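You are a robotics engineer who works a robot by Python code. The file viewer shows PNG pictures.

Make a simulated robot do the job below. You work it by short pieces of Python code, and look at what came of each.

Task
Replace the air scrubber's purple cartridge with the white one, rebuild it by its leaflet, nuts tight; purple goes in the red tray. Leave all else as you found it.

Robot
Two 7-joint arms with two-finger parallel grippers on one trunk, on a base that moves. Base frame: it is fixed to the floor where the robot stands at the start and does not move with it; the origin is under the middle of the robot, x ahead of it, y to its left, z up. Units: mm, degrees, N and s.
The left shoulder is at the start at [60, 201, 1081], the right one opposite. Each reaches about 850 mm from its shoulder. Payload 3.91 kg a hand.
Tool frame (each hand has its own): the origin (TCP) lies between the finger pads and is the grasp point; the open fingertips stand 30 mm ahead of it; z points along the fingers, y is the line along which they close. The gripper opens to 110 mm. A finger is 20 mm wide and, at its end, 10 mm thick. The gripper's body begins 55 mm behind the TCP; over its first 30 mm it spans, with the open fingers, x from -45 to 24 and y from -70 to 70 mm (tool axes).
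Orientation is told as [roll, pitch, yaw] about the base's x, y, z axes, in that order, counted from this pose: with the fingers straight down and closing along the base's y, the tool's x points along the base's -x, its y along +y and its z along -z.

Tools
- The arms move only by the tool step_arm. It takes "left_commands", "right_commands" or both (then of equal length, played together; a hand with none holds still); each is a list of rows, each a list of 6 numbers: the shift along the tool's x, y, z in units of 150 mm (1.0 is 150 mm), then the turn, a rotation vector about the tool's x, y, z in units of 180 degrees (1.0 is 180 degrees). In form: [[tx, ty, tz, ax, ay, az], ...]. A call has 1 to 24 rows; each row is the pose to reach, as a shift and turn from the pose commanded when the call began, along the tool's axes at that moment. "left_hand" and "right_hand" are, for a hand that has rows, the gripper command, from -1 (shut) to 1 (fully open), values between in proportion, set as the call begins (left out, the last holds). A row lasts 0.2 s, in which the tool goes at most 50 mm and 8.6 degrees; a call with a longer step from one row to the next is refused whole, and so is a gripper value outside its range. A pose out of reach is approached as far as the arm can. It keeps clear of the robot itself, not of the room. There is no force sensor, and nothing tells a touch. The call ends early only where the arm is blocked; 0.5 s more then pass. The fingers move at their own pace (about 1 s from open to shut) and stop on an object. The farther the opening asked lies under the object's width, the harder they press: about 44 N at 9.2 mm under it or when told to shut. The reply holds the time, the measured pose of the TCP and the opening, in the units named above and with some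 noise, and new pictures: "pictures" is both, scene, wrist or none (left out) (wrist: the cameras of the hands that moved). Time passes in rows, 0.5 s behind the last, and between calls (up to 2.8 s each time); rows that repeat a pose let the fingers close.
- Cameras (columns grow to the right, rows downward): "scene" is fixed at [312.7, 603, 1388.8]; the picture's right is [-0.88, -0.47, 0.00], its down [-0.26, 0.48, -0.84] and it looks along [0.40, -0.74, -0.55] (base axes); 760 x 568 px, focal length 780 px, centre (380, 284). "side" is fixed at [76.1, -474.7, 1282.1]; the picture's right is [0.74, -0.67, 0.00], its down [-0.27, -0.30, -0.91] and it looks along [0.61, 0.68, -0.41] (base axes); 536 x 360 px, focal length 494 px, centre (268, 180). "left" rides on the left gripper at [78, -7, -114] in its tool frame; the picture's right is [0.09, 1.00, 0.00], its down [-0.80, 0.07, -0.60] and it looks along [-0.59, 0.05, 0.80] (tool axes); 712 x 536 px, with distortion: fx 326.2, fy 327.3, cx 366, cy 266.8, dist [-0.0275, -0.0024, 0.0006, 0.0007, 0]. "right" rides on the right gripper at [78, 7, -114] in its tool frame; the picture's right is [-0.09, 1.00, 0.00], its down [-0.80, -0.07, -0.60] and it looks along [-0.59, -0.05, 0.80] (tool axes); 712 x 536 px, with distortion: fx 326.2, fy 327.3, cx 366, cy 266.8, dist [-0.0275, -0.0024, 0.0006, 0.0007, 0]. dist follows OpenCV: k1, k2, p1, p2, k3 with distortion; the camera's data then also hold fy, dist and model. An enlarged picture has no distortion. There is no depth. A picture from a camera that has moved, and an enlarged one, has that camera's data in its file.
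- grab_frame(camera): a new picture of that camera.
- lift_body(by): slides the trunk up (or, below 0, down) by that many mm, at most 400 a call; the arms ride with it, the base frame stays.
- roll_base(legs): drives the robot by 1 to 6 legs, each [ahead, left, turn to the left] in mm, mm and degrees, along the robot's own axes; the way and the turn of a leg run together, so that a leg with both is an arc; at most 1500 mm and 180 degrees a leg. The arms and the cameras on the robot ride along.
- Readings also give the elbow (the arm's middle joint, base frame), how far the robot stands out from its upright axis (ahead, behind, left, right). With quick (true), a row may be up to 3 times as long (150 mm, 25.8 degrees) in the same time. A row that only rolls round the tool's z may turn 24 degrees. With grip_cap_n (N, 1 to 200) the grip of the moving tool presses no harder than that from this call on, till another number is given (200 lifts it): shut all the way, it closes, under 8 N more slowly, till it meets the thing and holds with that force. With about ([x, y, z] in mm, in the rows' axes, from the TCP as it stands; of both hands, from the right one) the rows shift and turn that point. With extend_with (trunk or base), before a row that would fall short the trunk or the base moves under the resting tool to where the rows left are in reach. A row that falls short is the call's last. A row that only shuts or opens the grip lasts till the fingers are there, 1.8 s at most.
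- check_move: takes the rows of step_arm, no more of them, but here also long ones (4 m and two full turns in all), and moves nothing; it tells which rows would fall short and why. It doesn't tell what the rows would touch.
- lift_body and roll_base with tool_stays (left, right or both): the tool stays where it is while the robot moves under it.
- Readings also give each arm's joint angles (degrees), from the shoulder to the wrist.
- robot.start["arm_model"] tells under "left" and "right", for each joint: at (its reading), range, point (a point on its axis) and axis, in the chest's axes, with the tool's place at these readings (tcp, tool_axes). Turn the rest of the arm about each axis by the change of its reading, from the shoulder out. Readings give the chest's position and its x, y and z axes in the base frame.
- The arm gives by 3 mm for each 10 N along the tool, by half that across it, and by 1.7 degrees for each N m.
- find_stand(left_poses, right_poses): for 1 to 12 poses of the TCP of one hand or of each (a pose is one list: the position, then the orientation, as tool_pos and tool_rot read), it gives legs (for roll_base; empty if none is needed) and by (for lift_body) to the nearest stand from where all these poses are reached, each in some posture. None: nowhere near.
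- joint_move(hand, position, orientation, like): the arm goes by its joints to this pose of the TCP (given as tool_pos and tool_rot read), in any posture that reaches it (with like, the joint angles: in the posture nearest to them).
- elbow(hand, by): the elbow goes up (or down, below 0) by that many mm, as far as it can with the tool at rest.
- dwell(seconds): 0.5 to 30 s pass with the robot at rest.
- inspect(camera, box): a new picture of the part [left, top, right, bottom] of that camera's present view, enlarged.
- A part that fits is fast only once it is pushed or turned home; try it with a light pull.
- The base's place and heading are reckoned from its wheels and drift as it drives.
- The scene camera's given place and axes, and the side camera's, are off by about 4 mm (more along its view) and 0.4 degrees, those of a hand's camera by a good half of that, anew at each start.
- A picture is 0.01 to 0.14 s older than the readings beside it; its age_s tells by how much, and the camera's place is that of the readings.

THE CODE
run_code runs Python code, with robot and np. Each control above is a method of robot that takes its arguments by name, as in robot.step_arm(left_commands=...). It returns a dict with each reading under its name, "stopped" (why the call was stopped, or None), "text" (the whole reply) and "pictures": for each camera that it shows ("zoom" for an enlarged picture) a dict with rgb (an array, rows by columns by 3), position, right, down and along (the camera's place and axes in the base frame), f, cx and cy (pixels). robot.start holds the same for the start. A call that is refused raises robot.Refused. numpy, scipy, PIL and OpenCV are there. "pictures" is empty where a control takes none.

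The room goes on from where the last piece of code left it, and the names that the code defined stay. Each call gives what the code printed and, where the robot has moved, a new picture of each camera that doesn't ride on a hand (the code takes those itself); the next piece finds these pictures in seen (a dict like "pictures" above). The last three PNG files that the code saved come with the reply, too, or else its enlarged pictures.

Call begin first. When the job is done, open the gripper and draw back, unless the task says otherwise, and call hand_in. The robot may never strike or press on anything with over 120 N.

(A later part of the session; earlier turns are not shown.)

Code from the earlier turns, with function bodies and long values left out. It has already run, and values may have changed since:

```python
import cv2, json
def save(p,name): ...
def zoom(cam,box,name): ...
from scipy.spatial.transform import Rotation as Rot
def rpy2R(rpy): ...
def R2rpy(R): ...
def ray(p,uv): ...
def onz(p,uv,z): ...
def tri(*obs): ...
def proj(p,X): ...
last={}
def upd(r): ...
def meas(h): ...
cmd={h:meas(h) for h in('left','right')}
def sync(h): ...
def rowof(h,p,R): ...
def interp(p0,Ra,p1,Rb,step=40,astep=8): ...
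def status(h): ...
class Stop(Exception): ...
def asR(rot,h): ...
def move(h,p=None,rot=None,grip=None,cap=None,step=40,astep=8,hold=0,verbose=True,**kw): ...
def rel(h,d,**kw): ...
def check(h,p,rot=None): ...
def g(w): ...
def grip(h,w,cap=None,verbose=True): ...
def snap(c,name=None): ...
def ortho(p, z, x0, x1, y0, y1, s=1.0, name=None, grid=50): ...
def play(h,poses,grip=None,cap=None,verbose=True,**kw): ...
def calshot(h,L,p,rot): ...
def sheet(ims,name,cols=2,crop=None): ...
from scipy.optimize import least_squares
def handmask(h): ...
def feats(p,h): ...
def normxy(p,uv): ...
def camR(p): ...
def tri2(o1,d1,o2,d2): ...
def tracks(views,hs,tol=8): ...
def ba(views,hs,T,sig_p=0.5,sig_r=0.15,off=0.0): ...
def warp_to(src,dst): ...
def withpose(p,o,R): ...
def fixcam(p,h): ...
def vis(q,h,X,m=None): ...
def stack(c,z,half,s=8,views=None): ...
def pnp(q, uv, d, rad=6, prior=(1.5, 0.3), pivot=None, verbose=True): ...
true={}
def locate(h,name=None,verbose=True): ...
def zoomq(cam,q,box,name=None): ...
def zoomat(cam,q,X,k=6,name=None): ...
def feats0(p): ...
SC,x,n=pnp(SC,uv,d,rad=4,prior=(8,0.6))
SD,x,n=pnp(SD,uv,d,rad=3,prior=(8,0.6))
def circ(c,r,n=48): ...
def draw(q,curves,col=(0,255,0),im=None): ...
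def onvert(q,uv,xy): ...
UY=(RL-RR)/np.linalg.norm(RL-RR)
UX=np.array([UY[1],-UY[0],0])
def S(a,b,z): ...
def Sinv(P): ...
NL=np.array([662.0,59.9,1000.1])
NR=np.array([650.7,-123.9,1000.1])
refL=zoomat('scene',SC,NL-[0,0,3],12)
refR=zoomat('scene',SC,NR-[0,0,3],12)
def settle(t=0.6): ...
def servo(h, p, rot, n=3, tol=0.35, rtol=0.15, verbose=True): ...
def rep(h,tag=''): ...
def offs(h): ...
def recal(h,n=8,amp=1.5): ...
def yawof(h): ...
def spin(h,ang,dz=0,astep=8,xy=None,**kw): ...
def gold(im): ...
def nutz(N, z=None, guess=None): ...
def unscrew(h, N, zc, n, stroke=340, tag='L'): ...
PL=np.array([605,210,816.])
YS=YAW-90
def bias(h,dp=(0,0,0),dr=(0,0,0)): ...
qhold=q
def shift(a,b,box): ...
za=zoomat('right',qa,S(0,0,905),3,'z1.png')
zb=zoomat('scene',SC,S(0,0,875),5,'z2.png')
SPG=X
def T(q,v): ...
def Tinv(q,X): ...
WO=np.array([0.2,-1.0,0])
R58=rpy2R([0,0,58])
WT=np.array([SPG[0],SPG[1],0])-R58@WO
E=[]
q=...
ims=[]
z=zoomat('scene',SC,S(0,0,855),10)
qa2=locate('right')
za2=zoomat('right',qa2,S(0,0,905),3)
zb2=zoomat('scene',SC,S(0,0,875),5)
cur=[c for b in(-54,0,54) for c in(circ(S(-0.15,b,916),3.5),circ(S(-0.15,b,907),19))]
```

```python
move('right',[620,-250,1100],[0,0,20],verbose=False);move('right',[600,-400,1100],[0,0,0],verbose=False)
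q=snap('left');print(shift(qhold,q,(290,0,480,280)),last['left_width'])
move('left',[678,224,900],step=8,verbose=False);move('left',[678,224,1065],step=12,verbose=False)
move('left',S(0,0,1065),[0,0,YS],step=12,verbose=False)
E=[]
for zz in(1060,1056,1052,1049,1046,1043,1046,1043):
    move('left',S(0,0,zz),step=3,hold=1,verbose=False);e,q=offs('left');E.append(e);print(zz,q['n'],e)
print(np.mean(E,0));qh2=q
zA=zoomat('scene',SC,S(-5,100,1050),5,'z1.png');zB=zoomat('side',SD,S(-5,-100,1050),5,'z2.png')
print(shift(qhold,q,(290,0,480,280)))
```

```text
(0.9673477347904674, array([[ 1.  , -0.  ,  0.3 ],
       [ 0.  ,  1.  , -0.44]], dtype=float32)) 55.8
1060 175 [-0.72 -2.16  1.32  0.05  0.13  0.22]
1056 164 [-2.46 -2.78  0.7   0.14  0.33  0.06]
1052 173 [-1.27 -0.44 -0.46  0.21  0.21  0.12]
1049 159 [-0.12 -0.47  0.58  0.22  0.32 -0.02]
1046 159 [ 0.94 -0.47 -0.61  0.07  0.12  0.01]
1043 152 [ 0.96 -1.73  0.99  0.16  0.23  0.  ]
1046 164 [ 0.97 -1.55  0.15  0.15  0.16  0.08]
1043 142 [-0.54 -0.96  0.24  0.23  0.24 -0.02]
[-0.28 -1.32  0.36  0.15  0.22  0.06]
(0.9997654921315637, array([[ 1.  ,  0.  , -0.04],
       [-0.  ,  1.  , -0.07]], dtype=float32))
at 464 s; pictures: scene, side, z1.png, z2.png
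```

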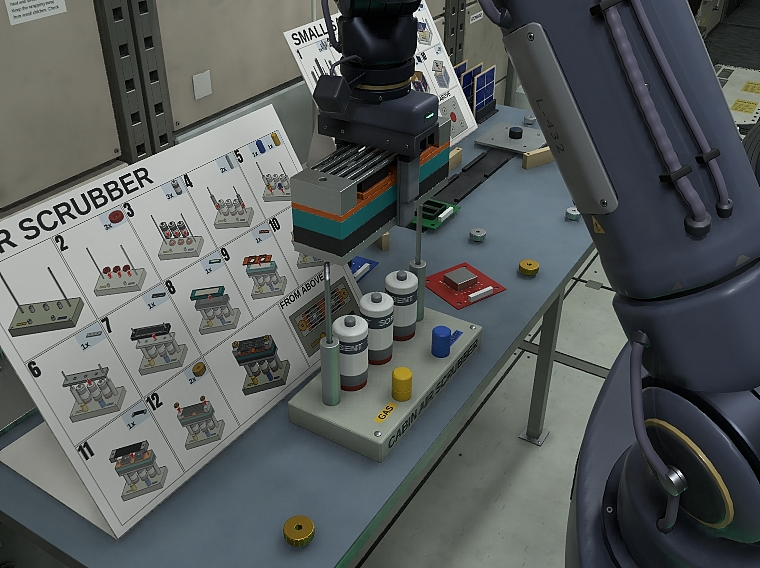

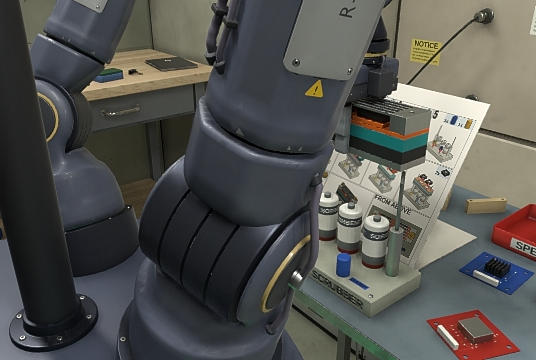

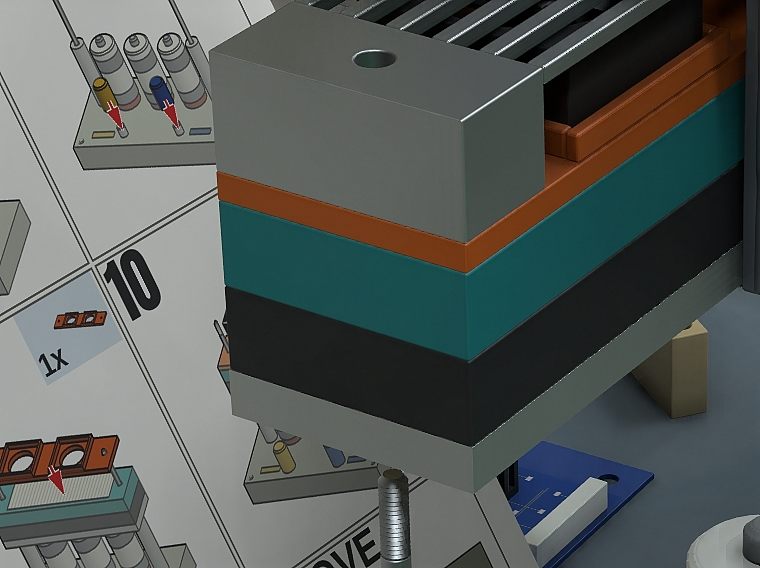

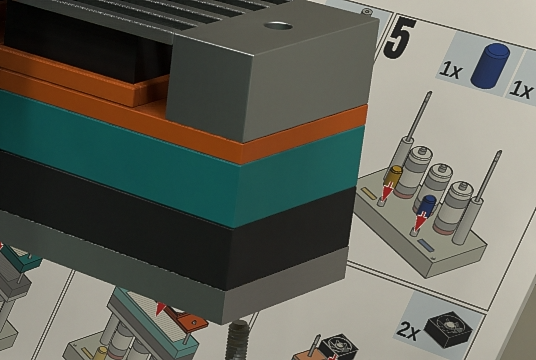

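```python
obs=[(zA,(462,122),(-27.5,105,76)),(zA,(209,50),(27.5,105,76)),(zA,(474,492),(-27.5,105,0)),(zA,(233,414),(27.5,105,0)),(zA,(374,58),(0,92,76)),
(zB,(252,55),(-27.5,-105,76)),(zB,(375,20),(27.5,-105,76)),(zB,(222,323),(-27.5,-105,0)),(zB,(345,279),(27.5,-105,0)),(zB,(279,25),(0,-92,76))]
BS=np.c_[UX,UY,[0,0,1]]
def fitbox(obs,z0):
    def P(x,m): return S(x[0],x[1],x[2])+BS@Rot.from_rotvec(np.radians(x[3:6])).apply(m)
    f=lambda x:np.concatenate([proj(q,P(x,m))[0]-uv for q,uv,m in obs])
    r=least_squares(f,[0,0,z0,0,0,0]);print('fit',r.x,'res',r.fun.round(1));return r.x,P
x,P=fitbox(obs,1014)
print('TCP',Sinv(qh2['tcp'][0]),np.degrees(Rot.from_matrix(qh2['tcp'][1]@cmd['left'][1].T).as_rotvec()))
for m in((0,92,0),(0,-92,0),(0,92,76),(0,-92,76)): print(m,Sinv(P(x,m)),'in tool',Tinv(qh2,P(x,m)))
```

```text
fit [   0.41   -0.28 1015.34   -0.13    0.3     0.02] res [-1.2 -1.1  0.7  0.7 -1.9  0.4  1.3 -0.   1.3  0.8  1.3  0.3  3.6 -1.4
 -0.4  1.1 -2.2 -2.  -2.1  0.8]
TCP [  -0.48   -0.99 1043.24] [ 0.23  0.24 -0.02]
(0, 92, 0) [   0.38   91.72 1015.12] in tool [92.61  0.96 28.45]
(0, -92, 0) [   0.43  -92.27 1015.55] in tool [-91.39   1.07  27.35]
(0, 92, 76) [   0.77   91.9  1091.12] in tool [ 93.06   1.02 -47.55]
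(0, -92, 76) [   0.83  -92.1  1091.55] in tool [-90.93   1.12 -48.65]
at 464 s; pictures: none, as the robot has not moved
```

```python
bias('left',(0.55,-0.7,0.3),(0.0,0.22,0.03))
def rr(h):
    e,q=offs(h);pm,Rm=meas(h)
    print('z',round(cmd[h][0][2],1),'n',q['n'],'true-cmd',e,'meas-cmd',pm-cmd[h][0],'w',last[h+'_width']);return e,q
for zz in(1036,1029,1026):
    move('left',S(0,0,zz),[0,0,YS],step=1,hold=1,verbose=False);e,q=rr('left')
    if e[2]>2.8 or abs(e[3])>0.9: break
zA=zoomat('scene',SC,S(-5,100,1030),5);zB=zoomat('side',SD,S(-5,-100,1030),5);sheet([zA,zB],'s.png')
```

```text
z 1036.0 n 142 true-cmd [-1.73  1.46  0.84  0.38 -0.12 -0.03] meas-cmd [-1.75  1.4   0.4 ] w 55.8
z 1029.0 n 130 true-cmd [-0.65  1.47  1.02  0.37 -0.26 -0.08] meas-cmd [-0.65  1.7   0.5 ] w 55.8
z 1026.0 n 128 true-cmd [ 1.07  0.5  -1.4   0.4  -0.18 -0.07] meas-cmd [ 0.65 -0.1  -1.7 ] w 55.8
at 469 s; pictures: scene, side, s.png
```

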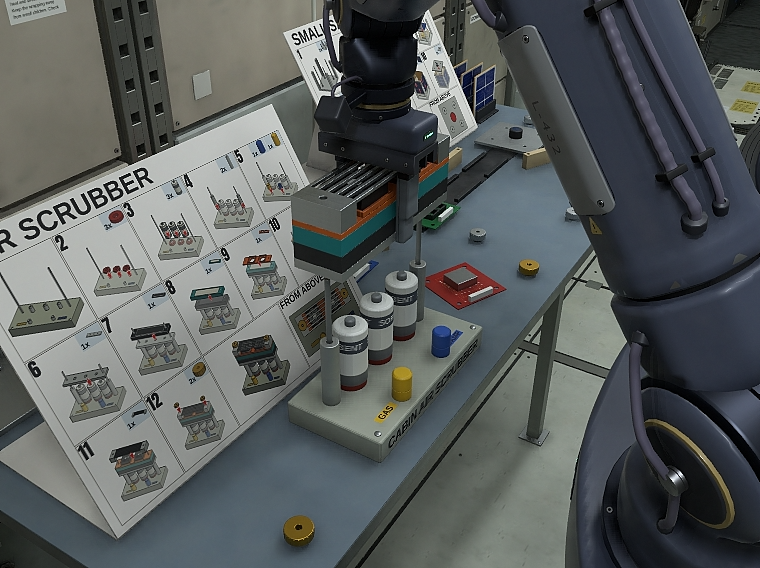

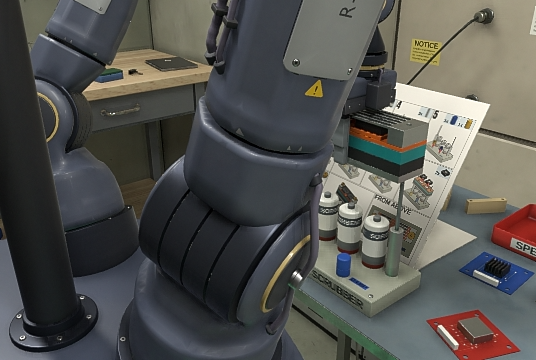

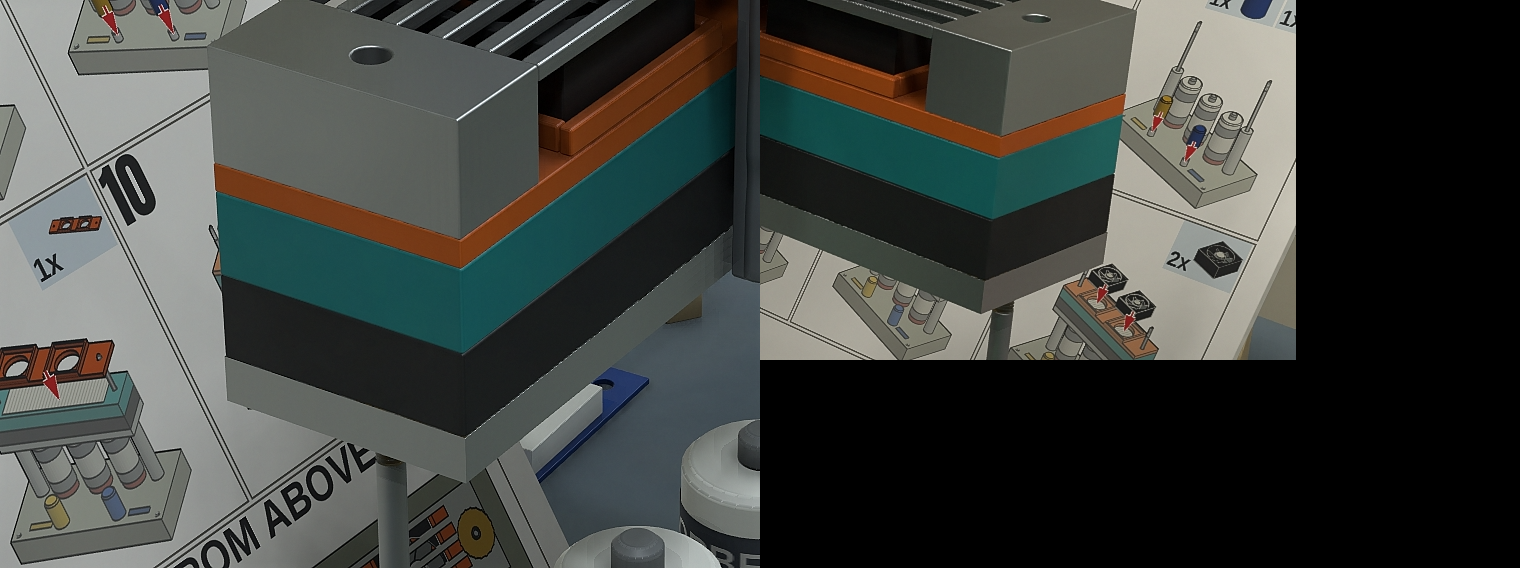

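```python
bias('left',(0,0.3,0),(0.12,0,0))
ok=True
for zz in list(range(1021,950,-5))+[948]:
    move('left',S(0,0,zz),[0,0,YS],step=1.7,hold=1,verbose=False);e,q=rr('left')
    if e[2]>3.2 or abs(e[3])>1.0: ok=False;break
zA=zoomat('scene',SC,S(-5,70,zz+5),4);zB=zoomat('side',SD,S(-5,-70,zz),3);sheet([zA,zB],'s.png')
```

```text
z 1021.0 n 118 true-cmd [-0.56 -0.37 -0.5   0.43 -0.2  -0.06] meas-cmd [-0.55  0.2  -0.4 ] w 55.8
z 1016.0 n 103 true-cmd [ 0.06  0.21  0.34  0.44 -0.13 -0.09] meas-cmd [-0.15 -0.1  -1.5 ] w 55.8
z 1011.0 n 105 true-cmd [ 1.07 -1.16 -0.02  0.41 -0.19 -0.  ] meas-cmd [ 0.85 -0.9  -1.  ] w 55.8
z 1006.0 n 87 true-cmd [ 0.7  -1.06  1.85  0.38 -0.17 -0.16] meas-cmd [ 0.15 -0.4   1.  ] w 55.8
z 1001.0 n 81 true-cmd [-1.25 -0.79 -2.05  0.45 -0.17 -0.09] meas-cmd [-0.75 -0.9  -0.5 ] w 55.8
z 996.0 n 70 true-cmd [ 0.82  0.89 -1.29  0.39 -0.21 -0.18] meas-cmd [-0.45  1.   -0.4 ] w 55.8
z 991.0 n 56 true-cmd [ 0.42 -2.04 -1.89  0.43 -0.1  -0.15] meas-cmd [-0.15 -1.8  -1.4 ] w 55.8
z 986.0 n 50 true-cmd [-1.25  0.13 -0.61  0.41 -0.13 -0.13] meas-cmd [-1.05  0.   -1.1 ] w 55.8
z 981.0 n 57 true-cmd [-1.06 -1.59 -1.56  0.34 -0.24 -0.15] meas-cmd [-1.25 -1.6  -0.5 ] w 55.8
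z 976.0 n 62 true-cmd [ 0.52  0.12 -3.06  0.33 -0.16 -0.22] meas-cmd [-0.35  0.3  -2.9 ] w 55.8
z 971.0 n 64 true-cmd [-0.49  0.17 -2.02  0.32 -0.12 -0.15] meas-cmd [-1.25 -0.4  -1.2 ] w 55.8
z 966.0 n 63 true-cmd [ 0.09  0.28 -1.75  0.33 -0.25 -0.12] meas-cmd [-1.75  0.   -1.4 ] w 55.8
z 961.0 n 51 true-cmd [-1.27 -1.08 -0.38  0.39 -0.06 -0.15] meas-cmd [-1.15 -1.2  -0.7 ] w 55.8
z 956.0 n 42 true-cmd [ 1.19  1.27  0.55  0.45 -0.17 -0.06] meas-cmd [0.45 0.   0.  ] w 55.8
z 951.0 n 40 true-cmd [-0.18 -0.69  0.52  0.26 -0.17 -0.11] meas-cmd [0.05 0.2  0.5 ] w 55.8
z 948.0 n 34 true-cmd [-0.29 -2.15 -0.88  0.25 -0.15 -0.09] meas-cmd [-1.35 -1.3  -1.5 ] w 55.8
at 485 s; pictures: scene, side, s.png
```

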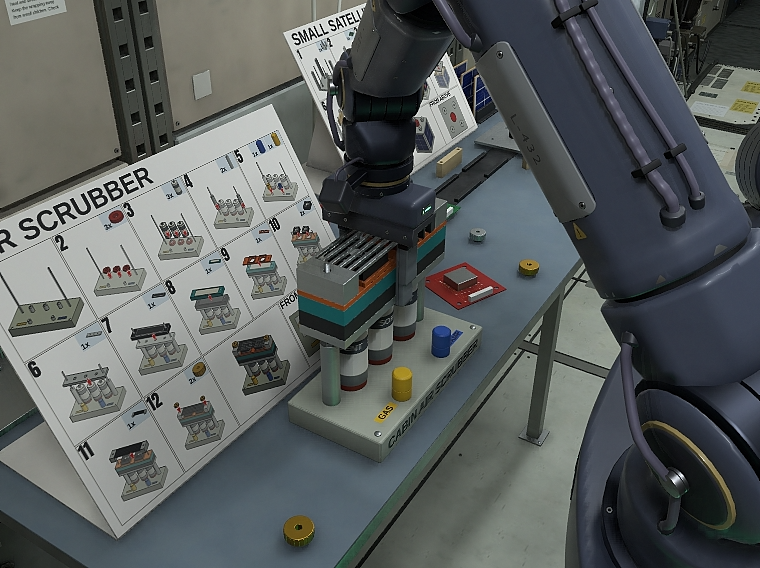

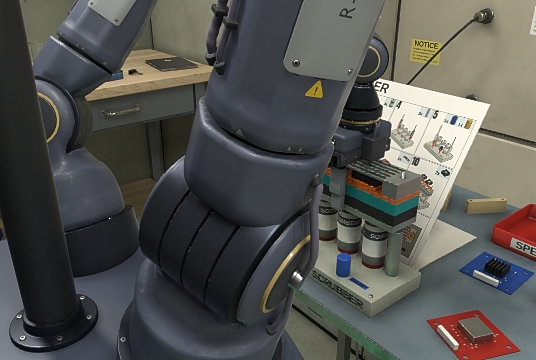

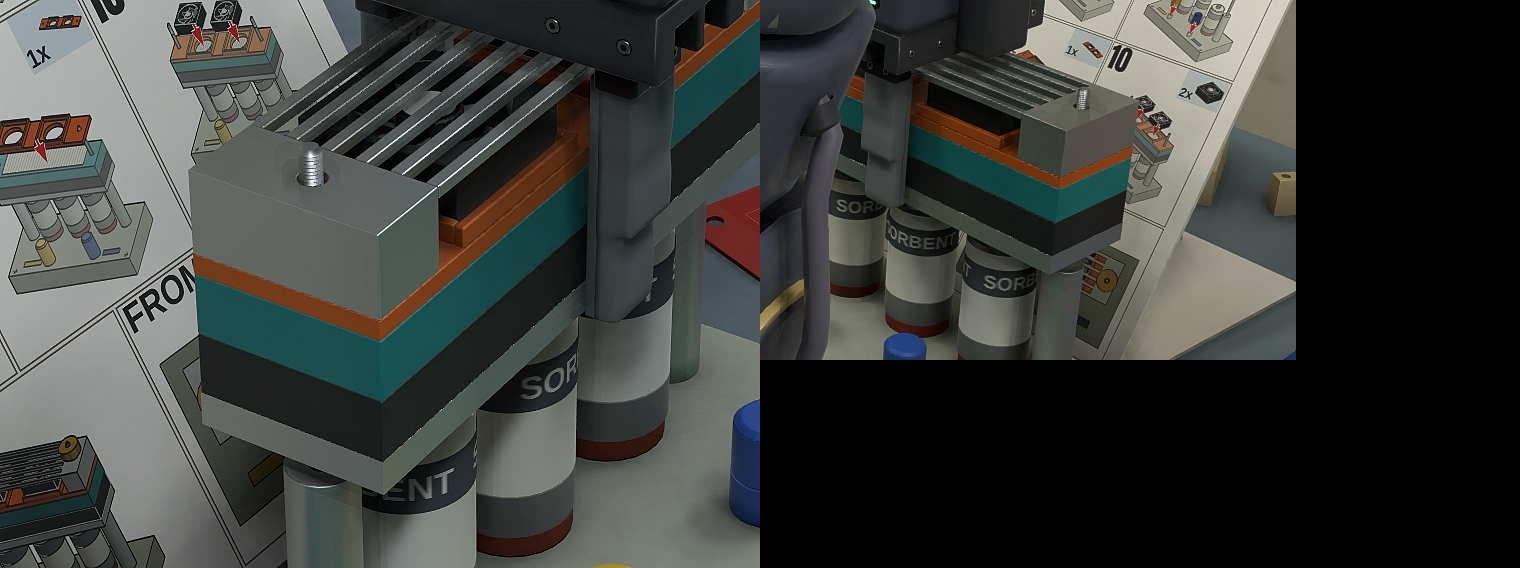

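```python
bias('left',(0,0,0),(0.2,-0.1,-0.1))
for zz in (943,939,935.5):
    move('left',S(0,0,zz),[0,0,YS],step=1.3,hold=1,verbose=False);e,q=rr('left')
    if e[2]>3.8: break
print('seated?',true['left'][0][2])
if true['left'][0][2]<939.3:
    grip('left',76)
    move('left',S(0,0,1000),step=8,verbose=False);move('left',S(0,0,1070),step=15,verbose=False)
cL=zoomat('scene',SC,NL-[0,0,3],12);cR=zoomat('scene',SC,NR-[0,0,3],12)
z1=zoomat('scene',SC,[640,65,920],4.5);z2=zoomat('side',SD,[640,-110,915],3.5)
bl=lambda a,b:(a['rgb']//2+b['rgb']//2)
sheet([bl(cL,refL),bl(cR,refR),z1,z2],'s.png')
```

```text
z 943.0 n 35 true-cmd [ 0.06 -1.19 -0.84 -0.21 -0.29  0.04] meas-cmd [ 0.75 -0.6  -1.  ] w 55.8
z 939.0 n 35 true-cmd [-1.35 -0.04  0.2  -0.23 -0.24 -0.01] meas-cmd [-2.15  0.6  -0.6 ] w 55.8
z 935.5 n 33 true-cmd [-0.91 -1.    2.58 -0.13 -0.08 -0.03] meas-cmd [-1.15 -0.5   3.2 ] w 55.8
seated? 938.0834081684014
left pos [655.7 -31.3 933.5] rot [0.2, 0.0, -93.5] w 75.9 err [-0.65  0.7  -2.  ] rerr [-0.01 -0.2   0.02] q [-30.9, 49.2, 2.0, 93.4, -24.2, 50.9, -43.6]
at 493 s; pictures: scene, side, s.png
```

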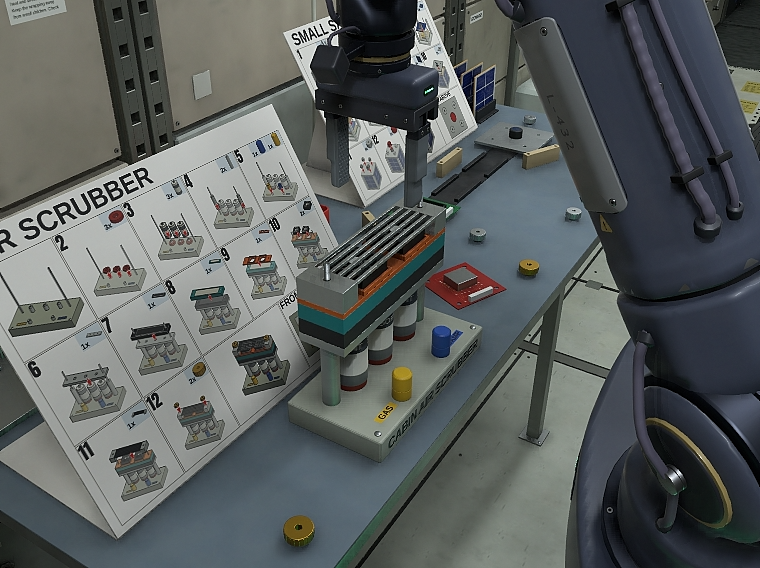

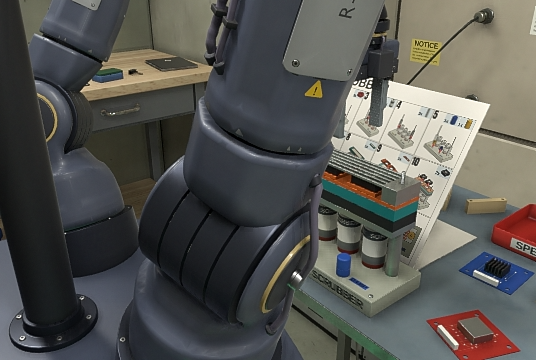

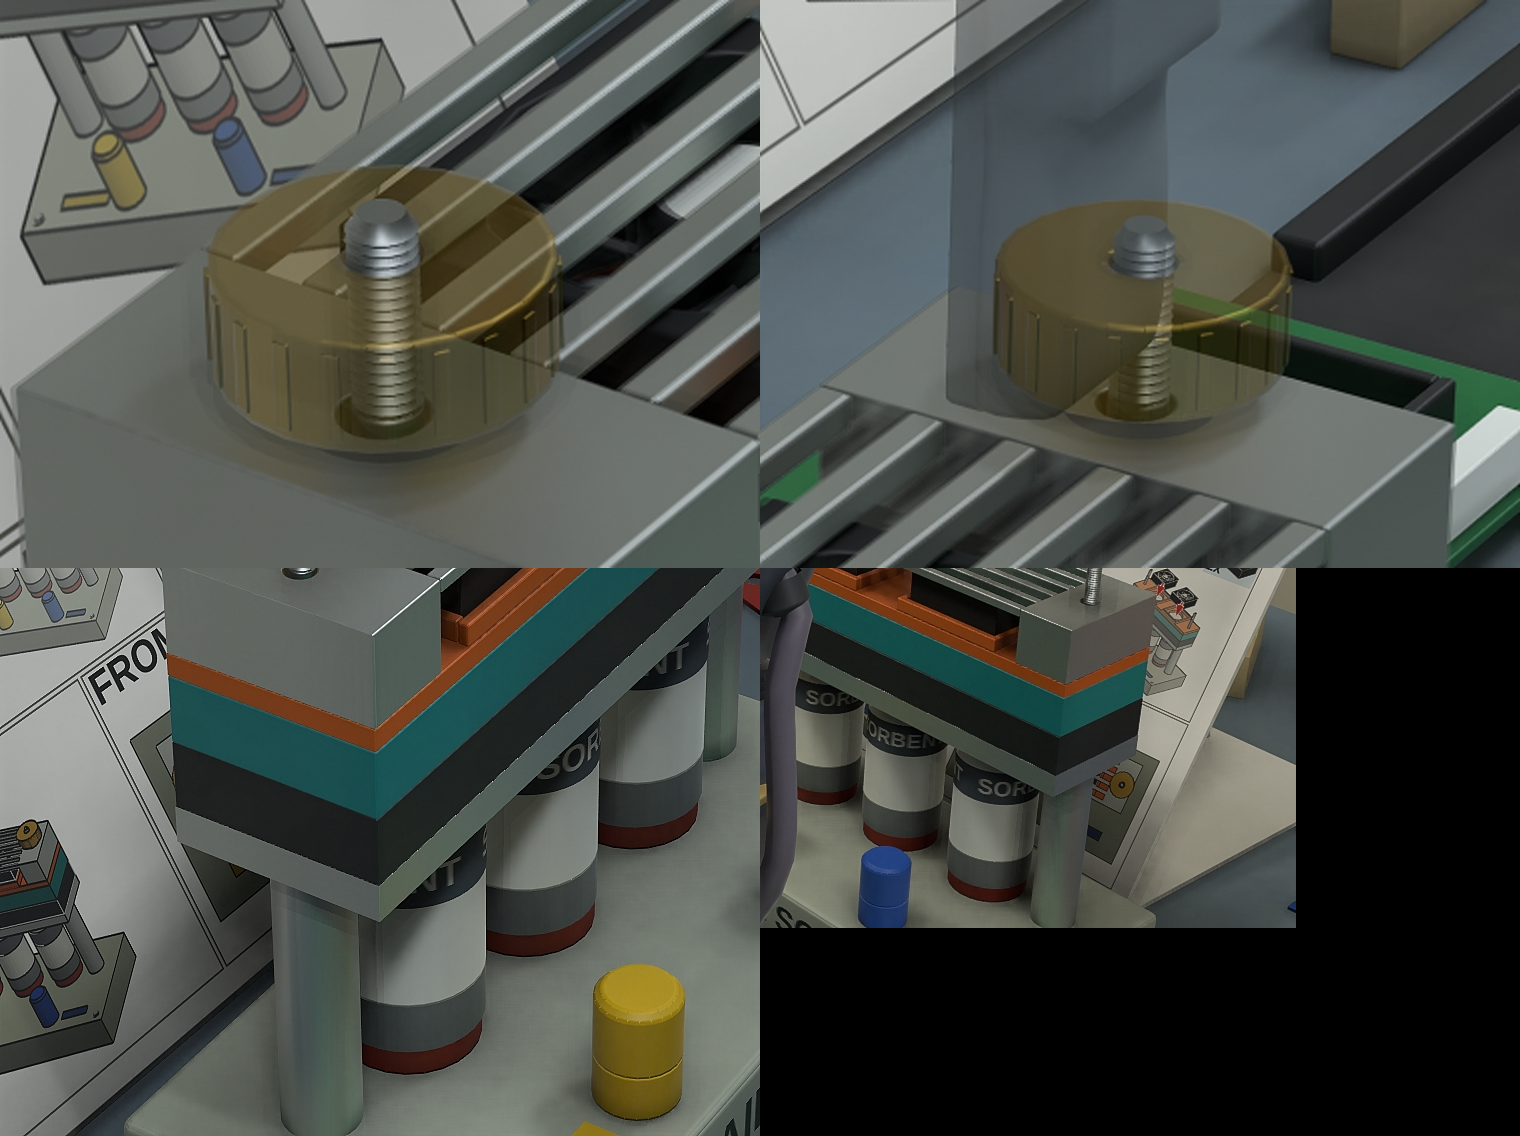

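```python
def nutfit(z,c,r=14.1):
    # centre of the nut's top face: fit to the outline on the far side and flanks
    s=10;im=ortho(z,c[2],c[0]-22,c[0]+22,c[1]-22,c[1]+22,s,grid=0);m=gold(im).astype(np.uint8)
    m=cv2.morphologyEx(m,cv2.MORPH_CLOSE,np.ones((9,9),np.uint8))
    cs,_=cv2.findContours(m,cv2.RETR_EXTERNAL,cv2.CHAIN_APPROX_NONE);C=max(cs,key=cv2.contourArea)[:,0].astype(float)
    P=np.c_[c[0]+22-C[:,1]/s,c[1]+22-C[:,0]/s];d=np.array(c[:2])-z['position'][:2];d/=np.linalg.norm(d)
    P=P[(P-c[:2])@d>-1]
    f=least_squares(lambda x:np.linalg.norm(P-x[:2],axis=1)-x[2],[c[0],c[1],14],loss='soft_l1',f_scale=0.1)
    return np.r_[f.x[:2],c[2]],f.x[2]
move('left',[620,150,1080],[0,0,-40],grip=g(46),verbose=False);move('left',[605,210,1040],[0,0,0],verbose=False)
q=rep('left');print(q['n']);z=zoomat('left',q,PL,6);c1,r=nutfit(z,PL);print(c1,r);ims=[draw(z,[circ(c1,14)])]
z=zoomat('scene',SC,PL,6);print(nutfit(z,PL));ims.append(draw(z,[circ(c1,14)]))
PL=c1
move('left',[PL[0],PL[1],900],step=25);move('left',[PL[0],PL[1],850],step=15);move('left',[PL[0],PL[1],835],step=4,hold=1)
q=fixcam(snap('left'),'left');q['tcp']=meas('left');z=zoomat('left',q,PL,5);ims.append(draw(z,[T(q,circ([0,0,19],14))]));ims.append(zoomat('scene',SC,PL,6))
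sheet(ims,'s.png')
```

```text
cmd [ 605.  210. 1040.] true-cmd [ 0.82  0.28 -1.83] [-0.23 -0.17 -0.04] true-meas [ 1.02  0.28 -0.03] [-23.6, 12.7, -17.5, 112.1, -18.8, 59.1, 16.6] [218.8, 0.7, 1084.5]
102
[606.12 210.48 816.  ] 13.851765487059998
(array([606.07, 211.2 , 816.  ]), np.float64(13.856847057483504))
left pos [607.1 210.6 897.4] rot [-0.1, -0.2, 0.0] w 45.7 err [ 0.98  0.12 -2.6 ] rerr [-0.1 -0.2 -0. ] q [-16.7, 32.0, -20.6, 119.4, -18.2, 31.0, 14.5]
left pos [603.8 209.5 848.3] rot [-0.2, -0.3, 0.0] w 45.7 err [-2.32 -0.98 -1.7 ] rerr [-0.2 -0.3 -0. ] q [-13.9, 40.5, -20.7, 119.7, -18.4, 21.7, 14.9]
left pos [605.2 209.4 831.6] rot [-0.1, -0.3, 0.0] w 45.7 err [-0.92 -1.08 -3.4 ] rerr [-0.1 -0.3 -0. ] q [-12.9, 43.3, -20.6, 119.2, -18.5, 19.3, 14.9]
at 500 s; pictures: scene, side, s.png
```

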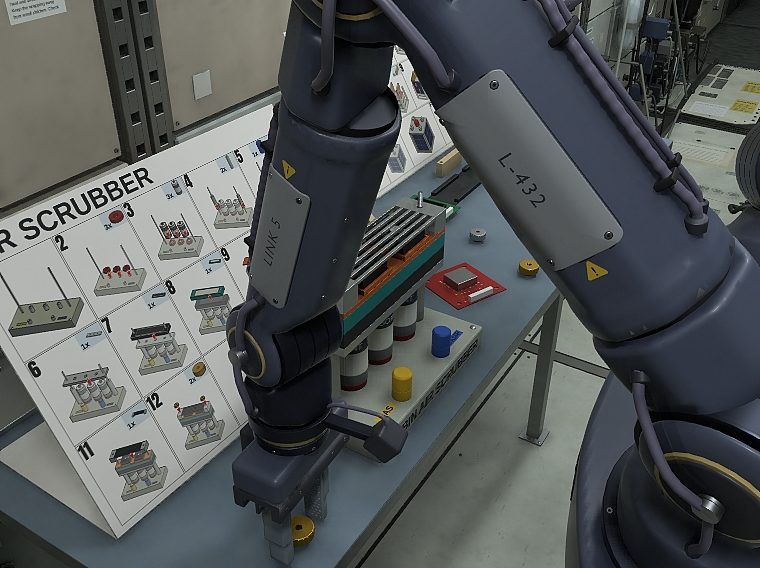

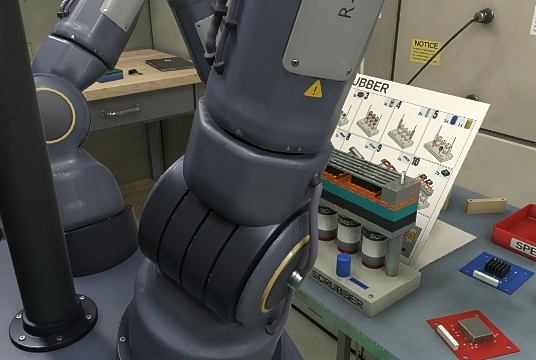

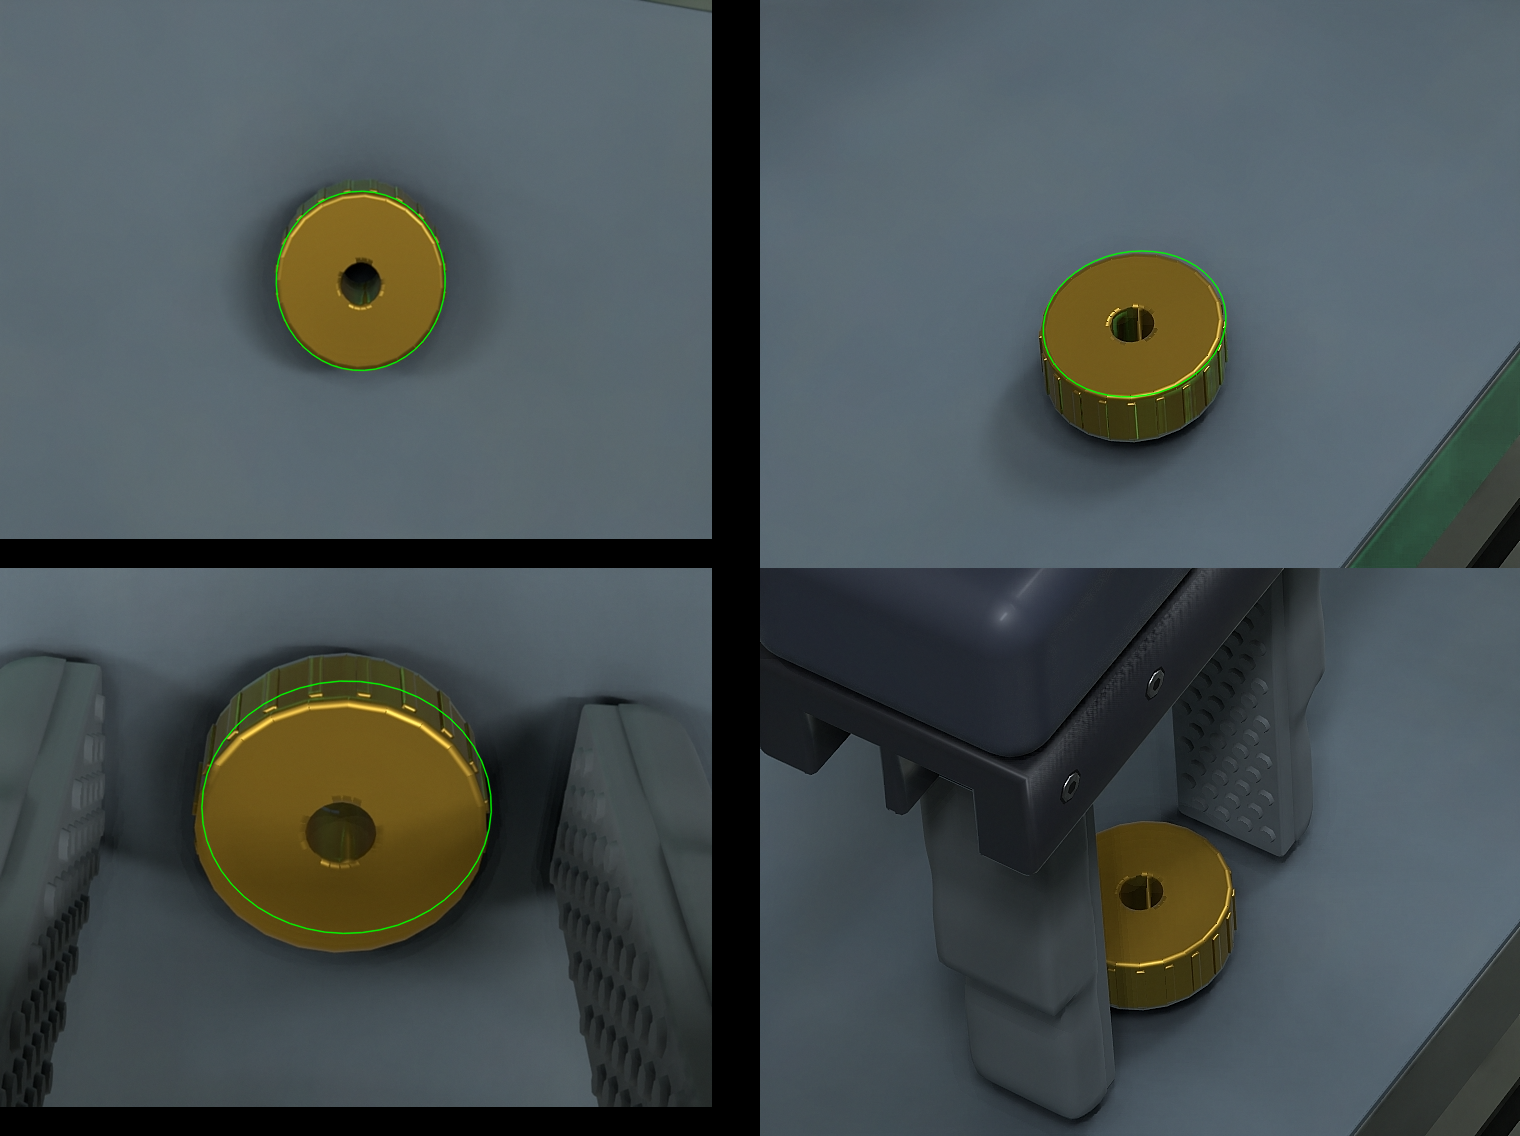

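```python
bias('left',(0,0,-1.2),(-0.15,-0.25,0))
move('left',[PL[0]+0.5,PL[1]+0.5,835.5],[0,0,0],hold=1);grip('left',0,cap=200)
rel('left',[0,0,30],step=8,verbose=False);move('left',[PL[0],PL[1],1075],step=25,verbose=False)
move('left',[NL[0],NL[1],1075],[0,0,60],step=20,verbose=False);move('left',[NL[0],NL[1],1060],[0,0,125],verbose=False)
def inhand(h,zg=19):
    q=rep(h);c=T(q,[0,0,zg]);zw=zoomat(h,q,c,5);zs=zoomat('scene',SC,c-[0,0,4],9)
    # top-face centre lies on the wrist ray; its height comes from the scene picture
    for it in range(3):
        cw,r=nutfit(zw,c);cs_,r2=nutfit(zs,c)
        c,e=tri((zw,proj(zw,cw)[0]),(zs,proj(zs,cs_)[0]))
    print('nut',c,e,r,r2,'in tool',Tinv(q,c))
    return Tinv(q,c),[draw(zw,[circ(c,14),circ(c,3.5)]),draw(zs,[circ(c,14),circ(c,3.5)])]
oL,ims=inhand('left');sheet(ims,'s.png')
```

```text
left pos [606.2 210.2 834.6] rot [0.2, 0.0, -0.1] w 45.7 err [-0.42 -0.78 -0.9 ] rerr [ 0.2 -0.  -0.1] q [-13.3, 43.0, -20.8, 118.9, -18.5, 20.2, 15.0]
left pos [606.5 210.5 834.6] rot [0.1, 0.3, -0.1] w 26.9 err [-0.12 -0.48 -0.9 ] rerr [ 0.1  0.3 -0.1] q [-13.0, 43.0, -20.6, 118.7, -18.4, 20.5, 14.8]
 cmd [ 662.    59.9 1060. ] true-cmd [ 2.3   1.01 -0.65] [-0.04  0.35 -0.03] true-meas [ 1.2   2.11 -0.35] [-51.9, 34.6, -35.7, 92.8, 0.8, 65.3, 144.6] [218.9, 0.2, 1084.5]
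nut [ 663.23   59.74 1040.31] [0.1, 0.1] 13.690446406741293 13.497122728472544 in tool [ 0.4   1.45 19.05]
at 511 s; pictures: scene, side, s.png
```

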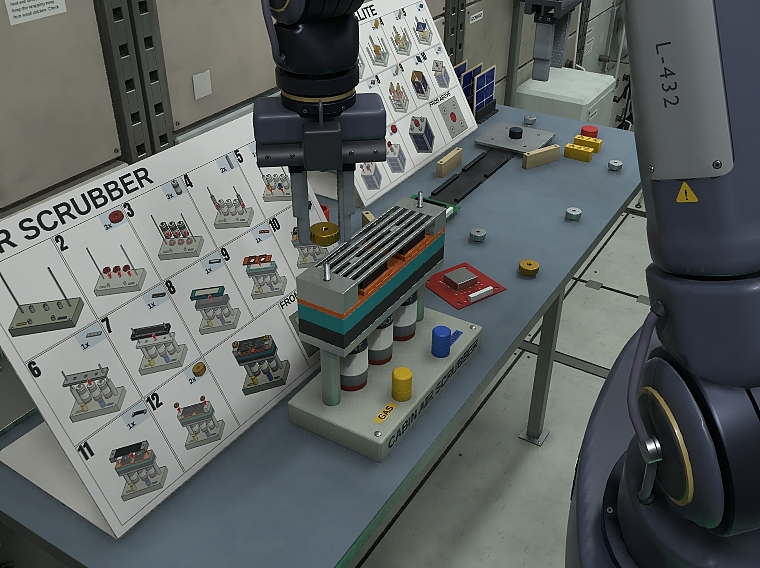

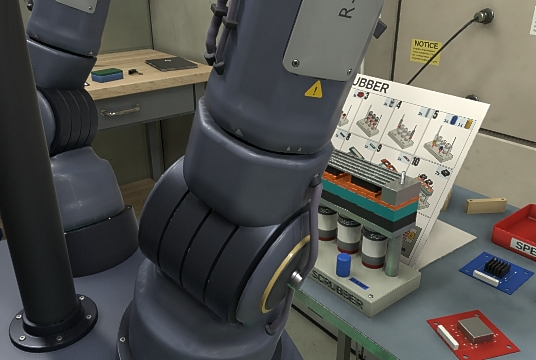

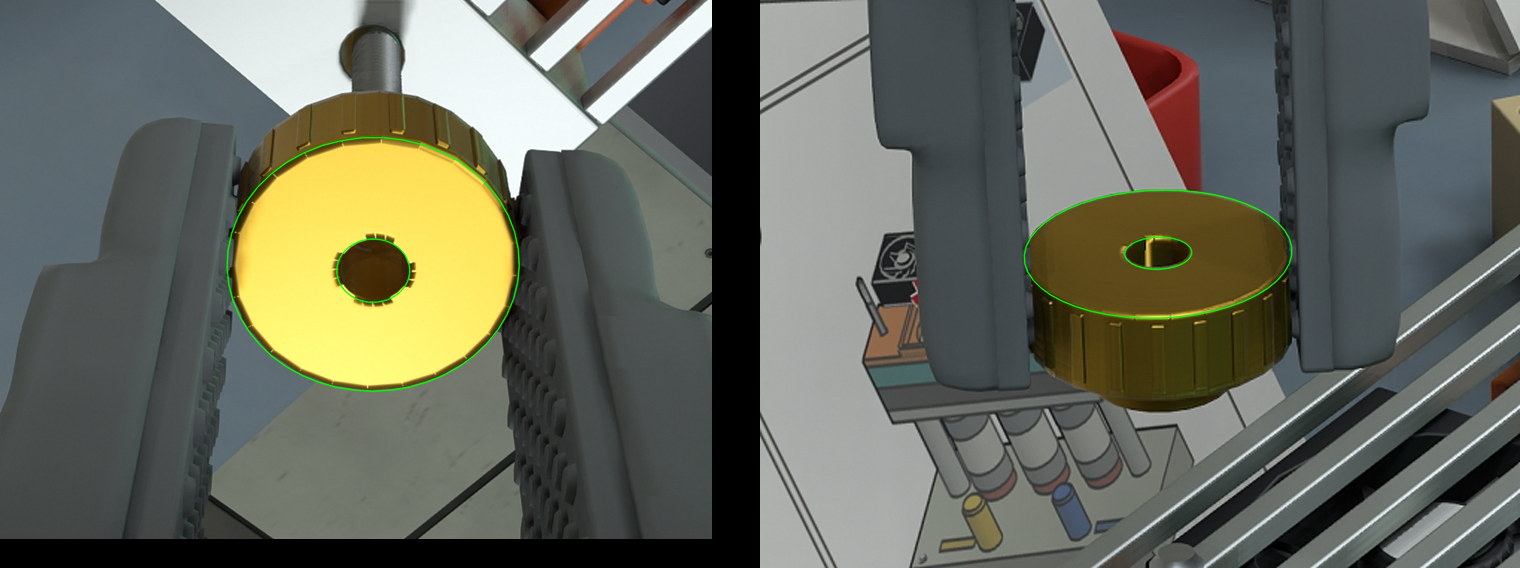

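```python
def nutpos(h,o):
    q=locate(h,verbose=False);return T(q,o),q
def aim(h,o,N,zs):
    R=cmd[h][1];E=[]
    for zz in zs:
        p=np.array([N[0],N[1],zz])-R@o
        move(h,p,R,step=4,hold=1,verbose=False);c,q=nutpos(h,o);E.append(c-[N[0],N[1],zz])
    E=np.array(E);print('aim mean',E.mean(0),'sd',E.std(0),q['n']);bias(h,E.mean(0))
def lower(h,o,N,zs):
    R=cmd[h][1]
    for zz in zs:
        move(h,np.array([N[0],N[1],zz])-R@o,R,step=1.2,hold=1,verbose=False);c,q=nutpos(h,o)
        zt=np.median(nutz(N,guess=c[2])[0]);print('aim',zz,'nut off',c-[N[0],N[1],zz],'scene z',round(zt,2),'n',q['n'])
        if c[2]-zz>3: return False
    return True
bias('left',(0,0,0),(0,0.2,0));move('left',None,[0,0,125],verbose=False)
aim('left',oL,NL,[1034,1030,1027,1024,1027,1024,1027,1024])
print(lower('left',oL,NL,[1021.5,1015,1010,1006]))
zoomat('scene',SC,NL,8,'z1.png');
```

```text
aim mean [-0.08  0.05  0.13] sd [1.17 0.55 0.9 ] 178
aim 1021.5 nut off [-0.9   1.07 -2.13] scene z 1020.6 n 192
aim 1015 nut off [-0.26 -0.15  0.73] scene z 1014.81 n 169
aim 1010 nut off [-1.5  -0.04  1.11] scene z 1010.34 n 170
aim 1006 nut off [-1.73 -0.73  1.48] scene z 1006.97 n 172
True
at 521 s; pictures: scene, side, z1.png
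```

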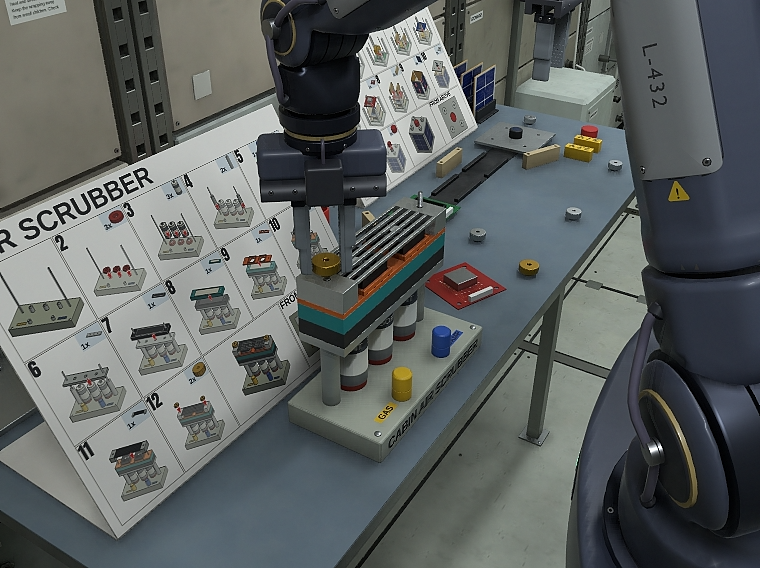

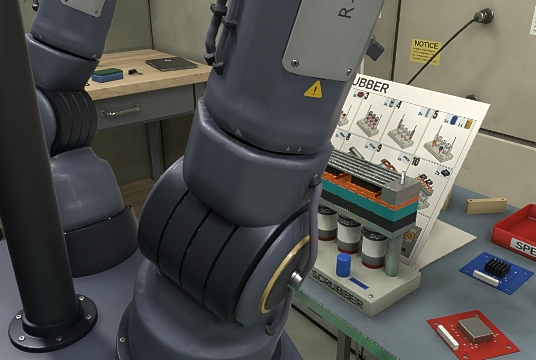

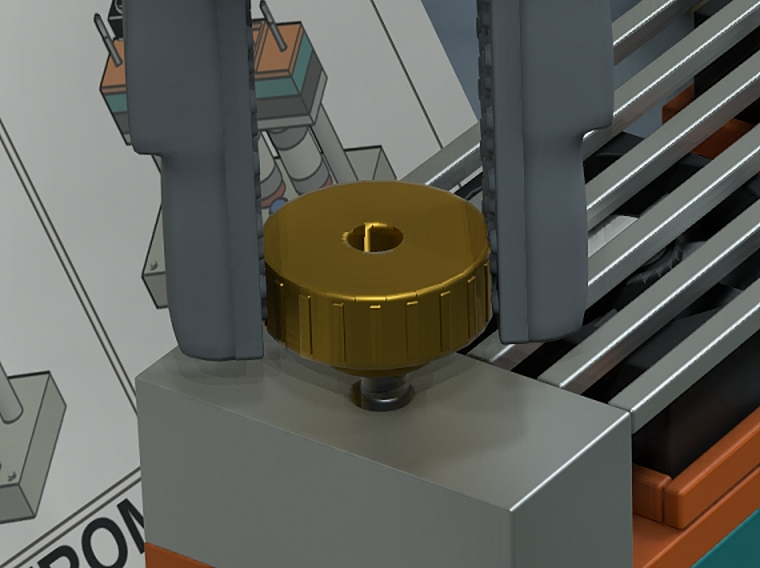

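```python
def spin_about(h,o,ang,dz=0,astep=7.5,**kw):
    p0,Rc=cmd[h];c=p0+Rc@o;n=int(np.ceil(abs(ang)/astep));P=[]
    for k in range(1,n+1):
        R=Rot.from_euler('z',ang*k/n,degrees=True).as_matrix()@Rc;P.append((c+[0,0,dz*k/n]-R@o,R))
    return play(h,P,**kw)
lower('left',oL,NL,[1002])
spin_about('left',oL,-180,-0.5);print(nutz(NL,guess=1003)[0]);ims=[zoomat('scene',SC,NL,8)]
spin_about('left',oL,-150,-0.4);print(nutz(NL,guess=1003)[0])
rel('left',[0,0,4],hold=1);print('pull',nutz(NL,guess=1003)[0]);ims.append(zoomat('scene',SC,NL,8))
sheet(ims,'s.png')
```

```text
aim 1002 nut off [-1.04 -1.01  2.91] scene z 1003.95 n 164
left pos [ 661.5   59.  1023.1] rot [0.2, 0.1, -54.6] w 26.7 err [0.45 0.26 2.55] rerr [ 0.2  -0.11  0.4 ] q [-21.2, 32.9, 6.3, 96.5, -24.6, 62.4, -14.4]
[1003.33 1003.44 1003.41 1003.5  1003.57]
left pos [ 661.4   60.  1023.4] rot [0.2, -0.1, 155.2] w 26.7 err [-0.85 -1.38  3.25] rerr [-0.14  0.17  0.2 ] q [0.7, 37.8, 37.0, 96.5, -41.2, 70.1, -151.8]
[1002.95 1002.94 1003.03 1003.   1003.07]
left pos [ 661.4   60.  1023.5] rot [0.3, -0.1, 155.1] w 26.7 err [-0.85 -1.38 -0.65] rerr [-0.23  0.22  0.1 ] q [0.7, 37.7, 37.0, 96.6, -41.2, 70.1, -151.9]
pull [1002.95 1003.06 1003.03 1003.   1003.07]
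at 532 s; pictures: scene, side, s.png
```

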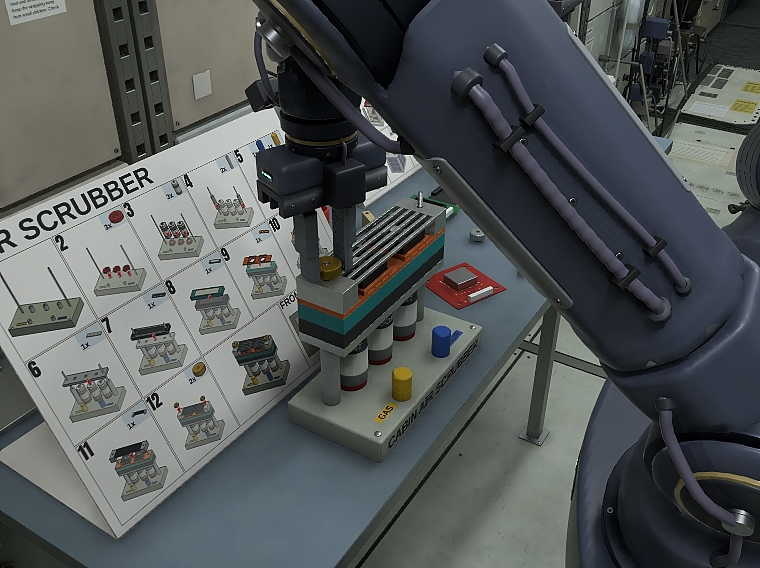

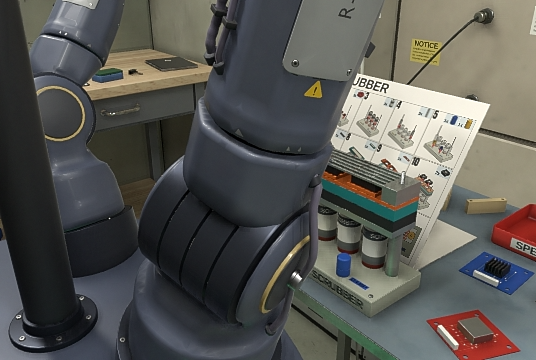

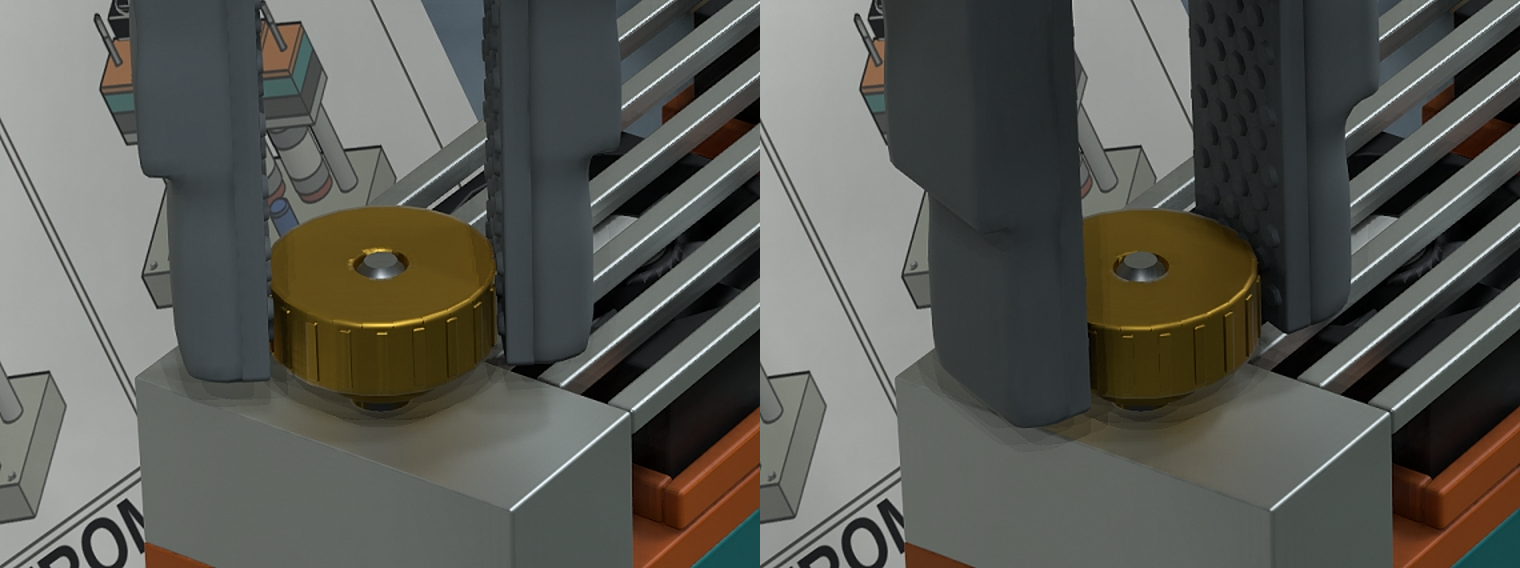

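```python
def screw(h,N,zc,back,strokes):
    for s in strokes:
        grip(h,44,verbose=False)
        move(h,[N[0],N[1],zc+19],verbose=False)
        spin(h,back,0,astep=22,verbose=False)
        grip(h,0,verbose=False)
        spin(h,-s,-s/360,astep=7.5,verbose=False);back=s
        z0=np.median(nutz(N,guess=zc-1)[0]);pm,Rm=meas(h)
        print('z',round(z0,2),'down',round(zc-z0,2),'w',last[h+'_width'],'err',pm-cmd[h][0],np.degrees(Rot.from_matrix(Rm@cmd[h][1].T).as_rotvec()))
        if abs(zc-z0-s/360)>0.3: return z0
        zc=z0
    return zc
zcL=screw('left',NL,1003.0,330,[320,320,320])
zoomat('scene',SC,NL,8,'z1.png');
```

```text
z 1002.09 down 0.91 w 26.0 err [-0.2  -1.3  -0.81] [ 0.17  0.26 -0.2 ]
z 1001.2 down 0.89 w 25.8 err [-0.2  0.8 -0. ] [0.17 0.26 0.1 ]
z 1000.28 down 0.92 w 25.9 err [-1.4   1.    0.49] [ 0.12  0.07 -0.1 ]
at 577 s; pictures: scene, side, z1.png
```

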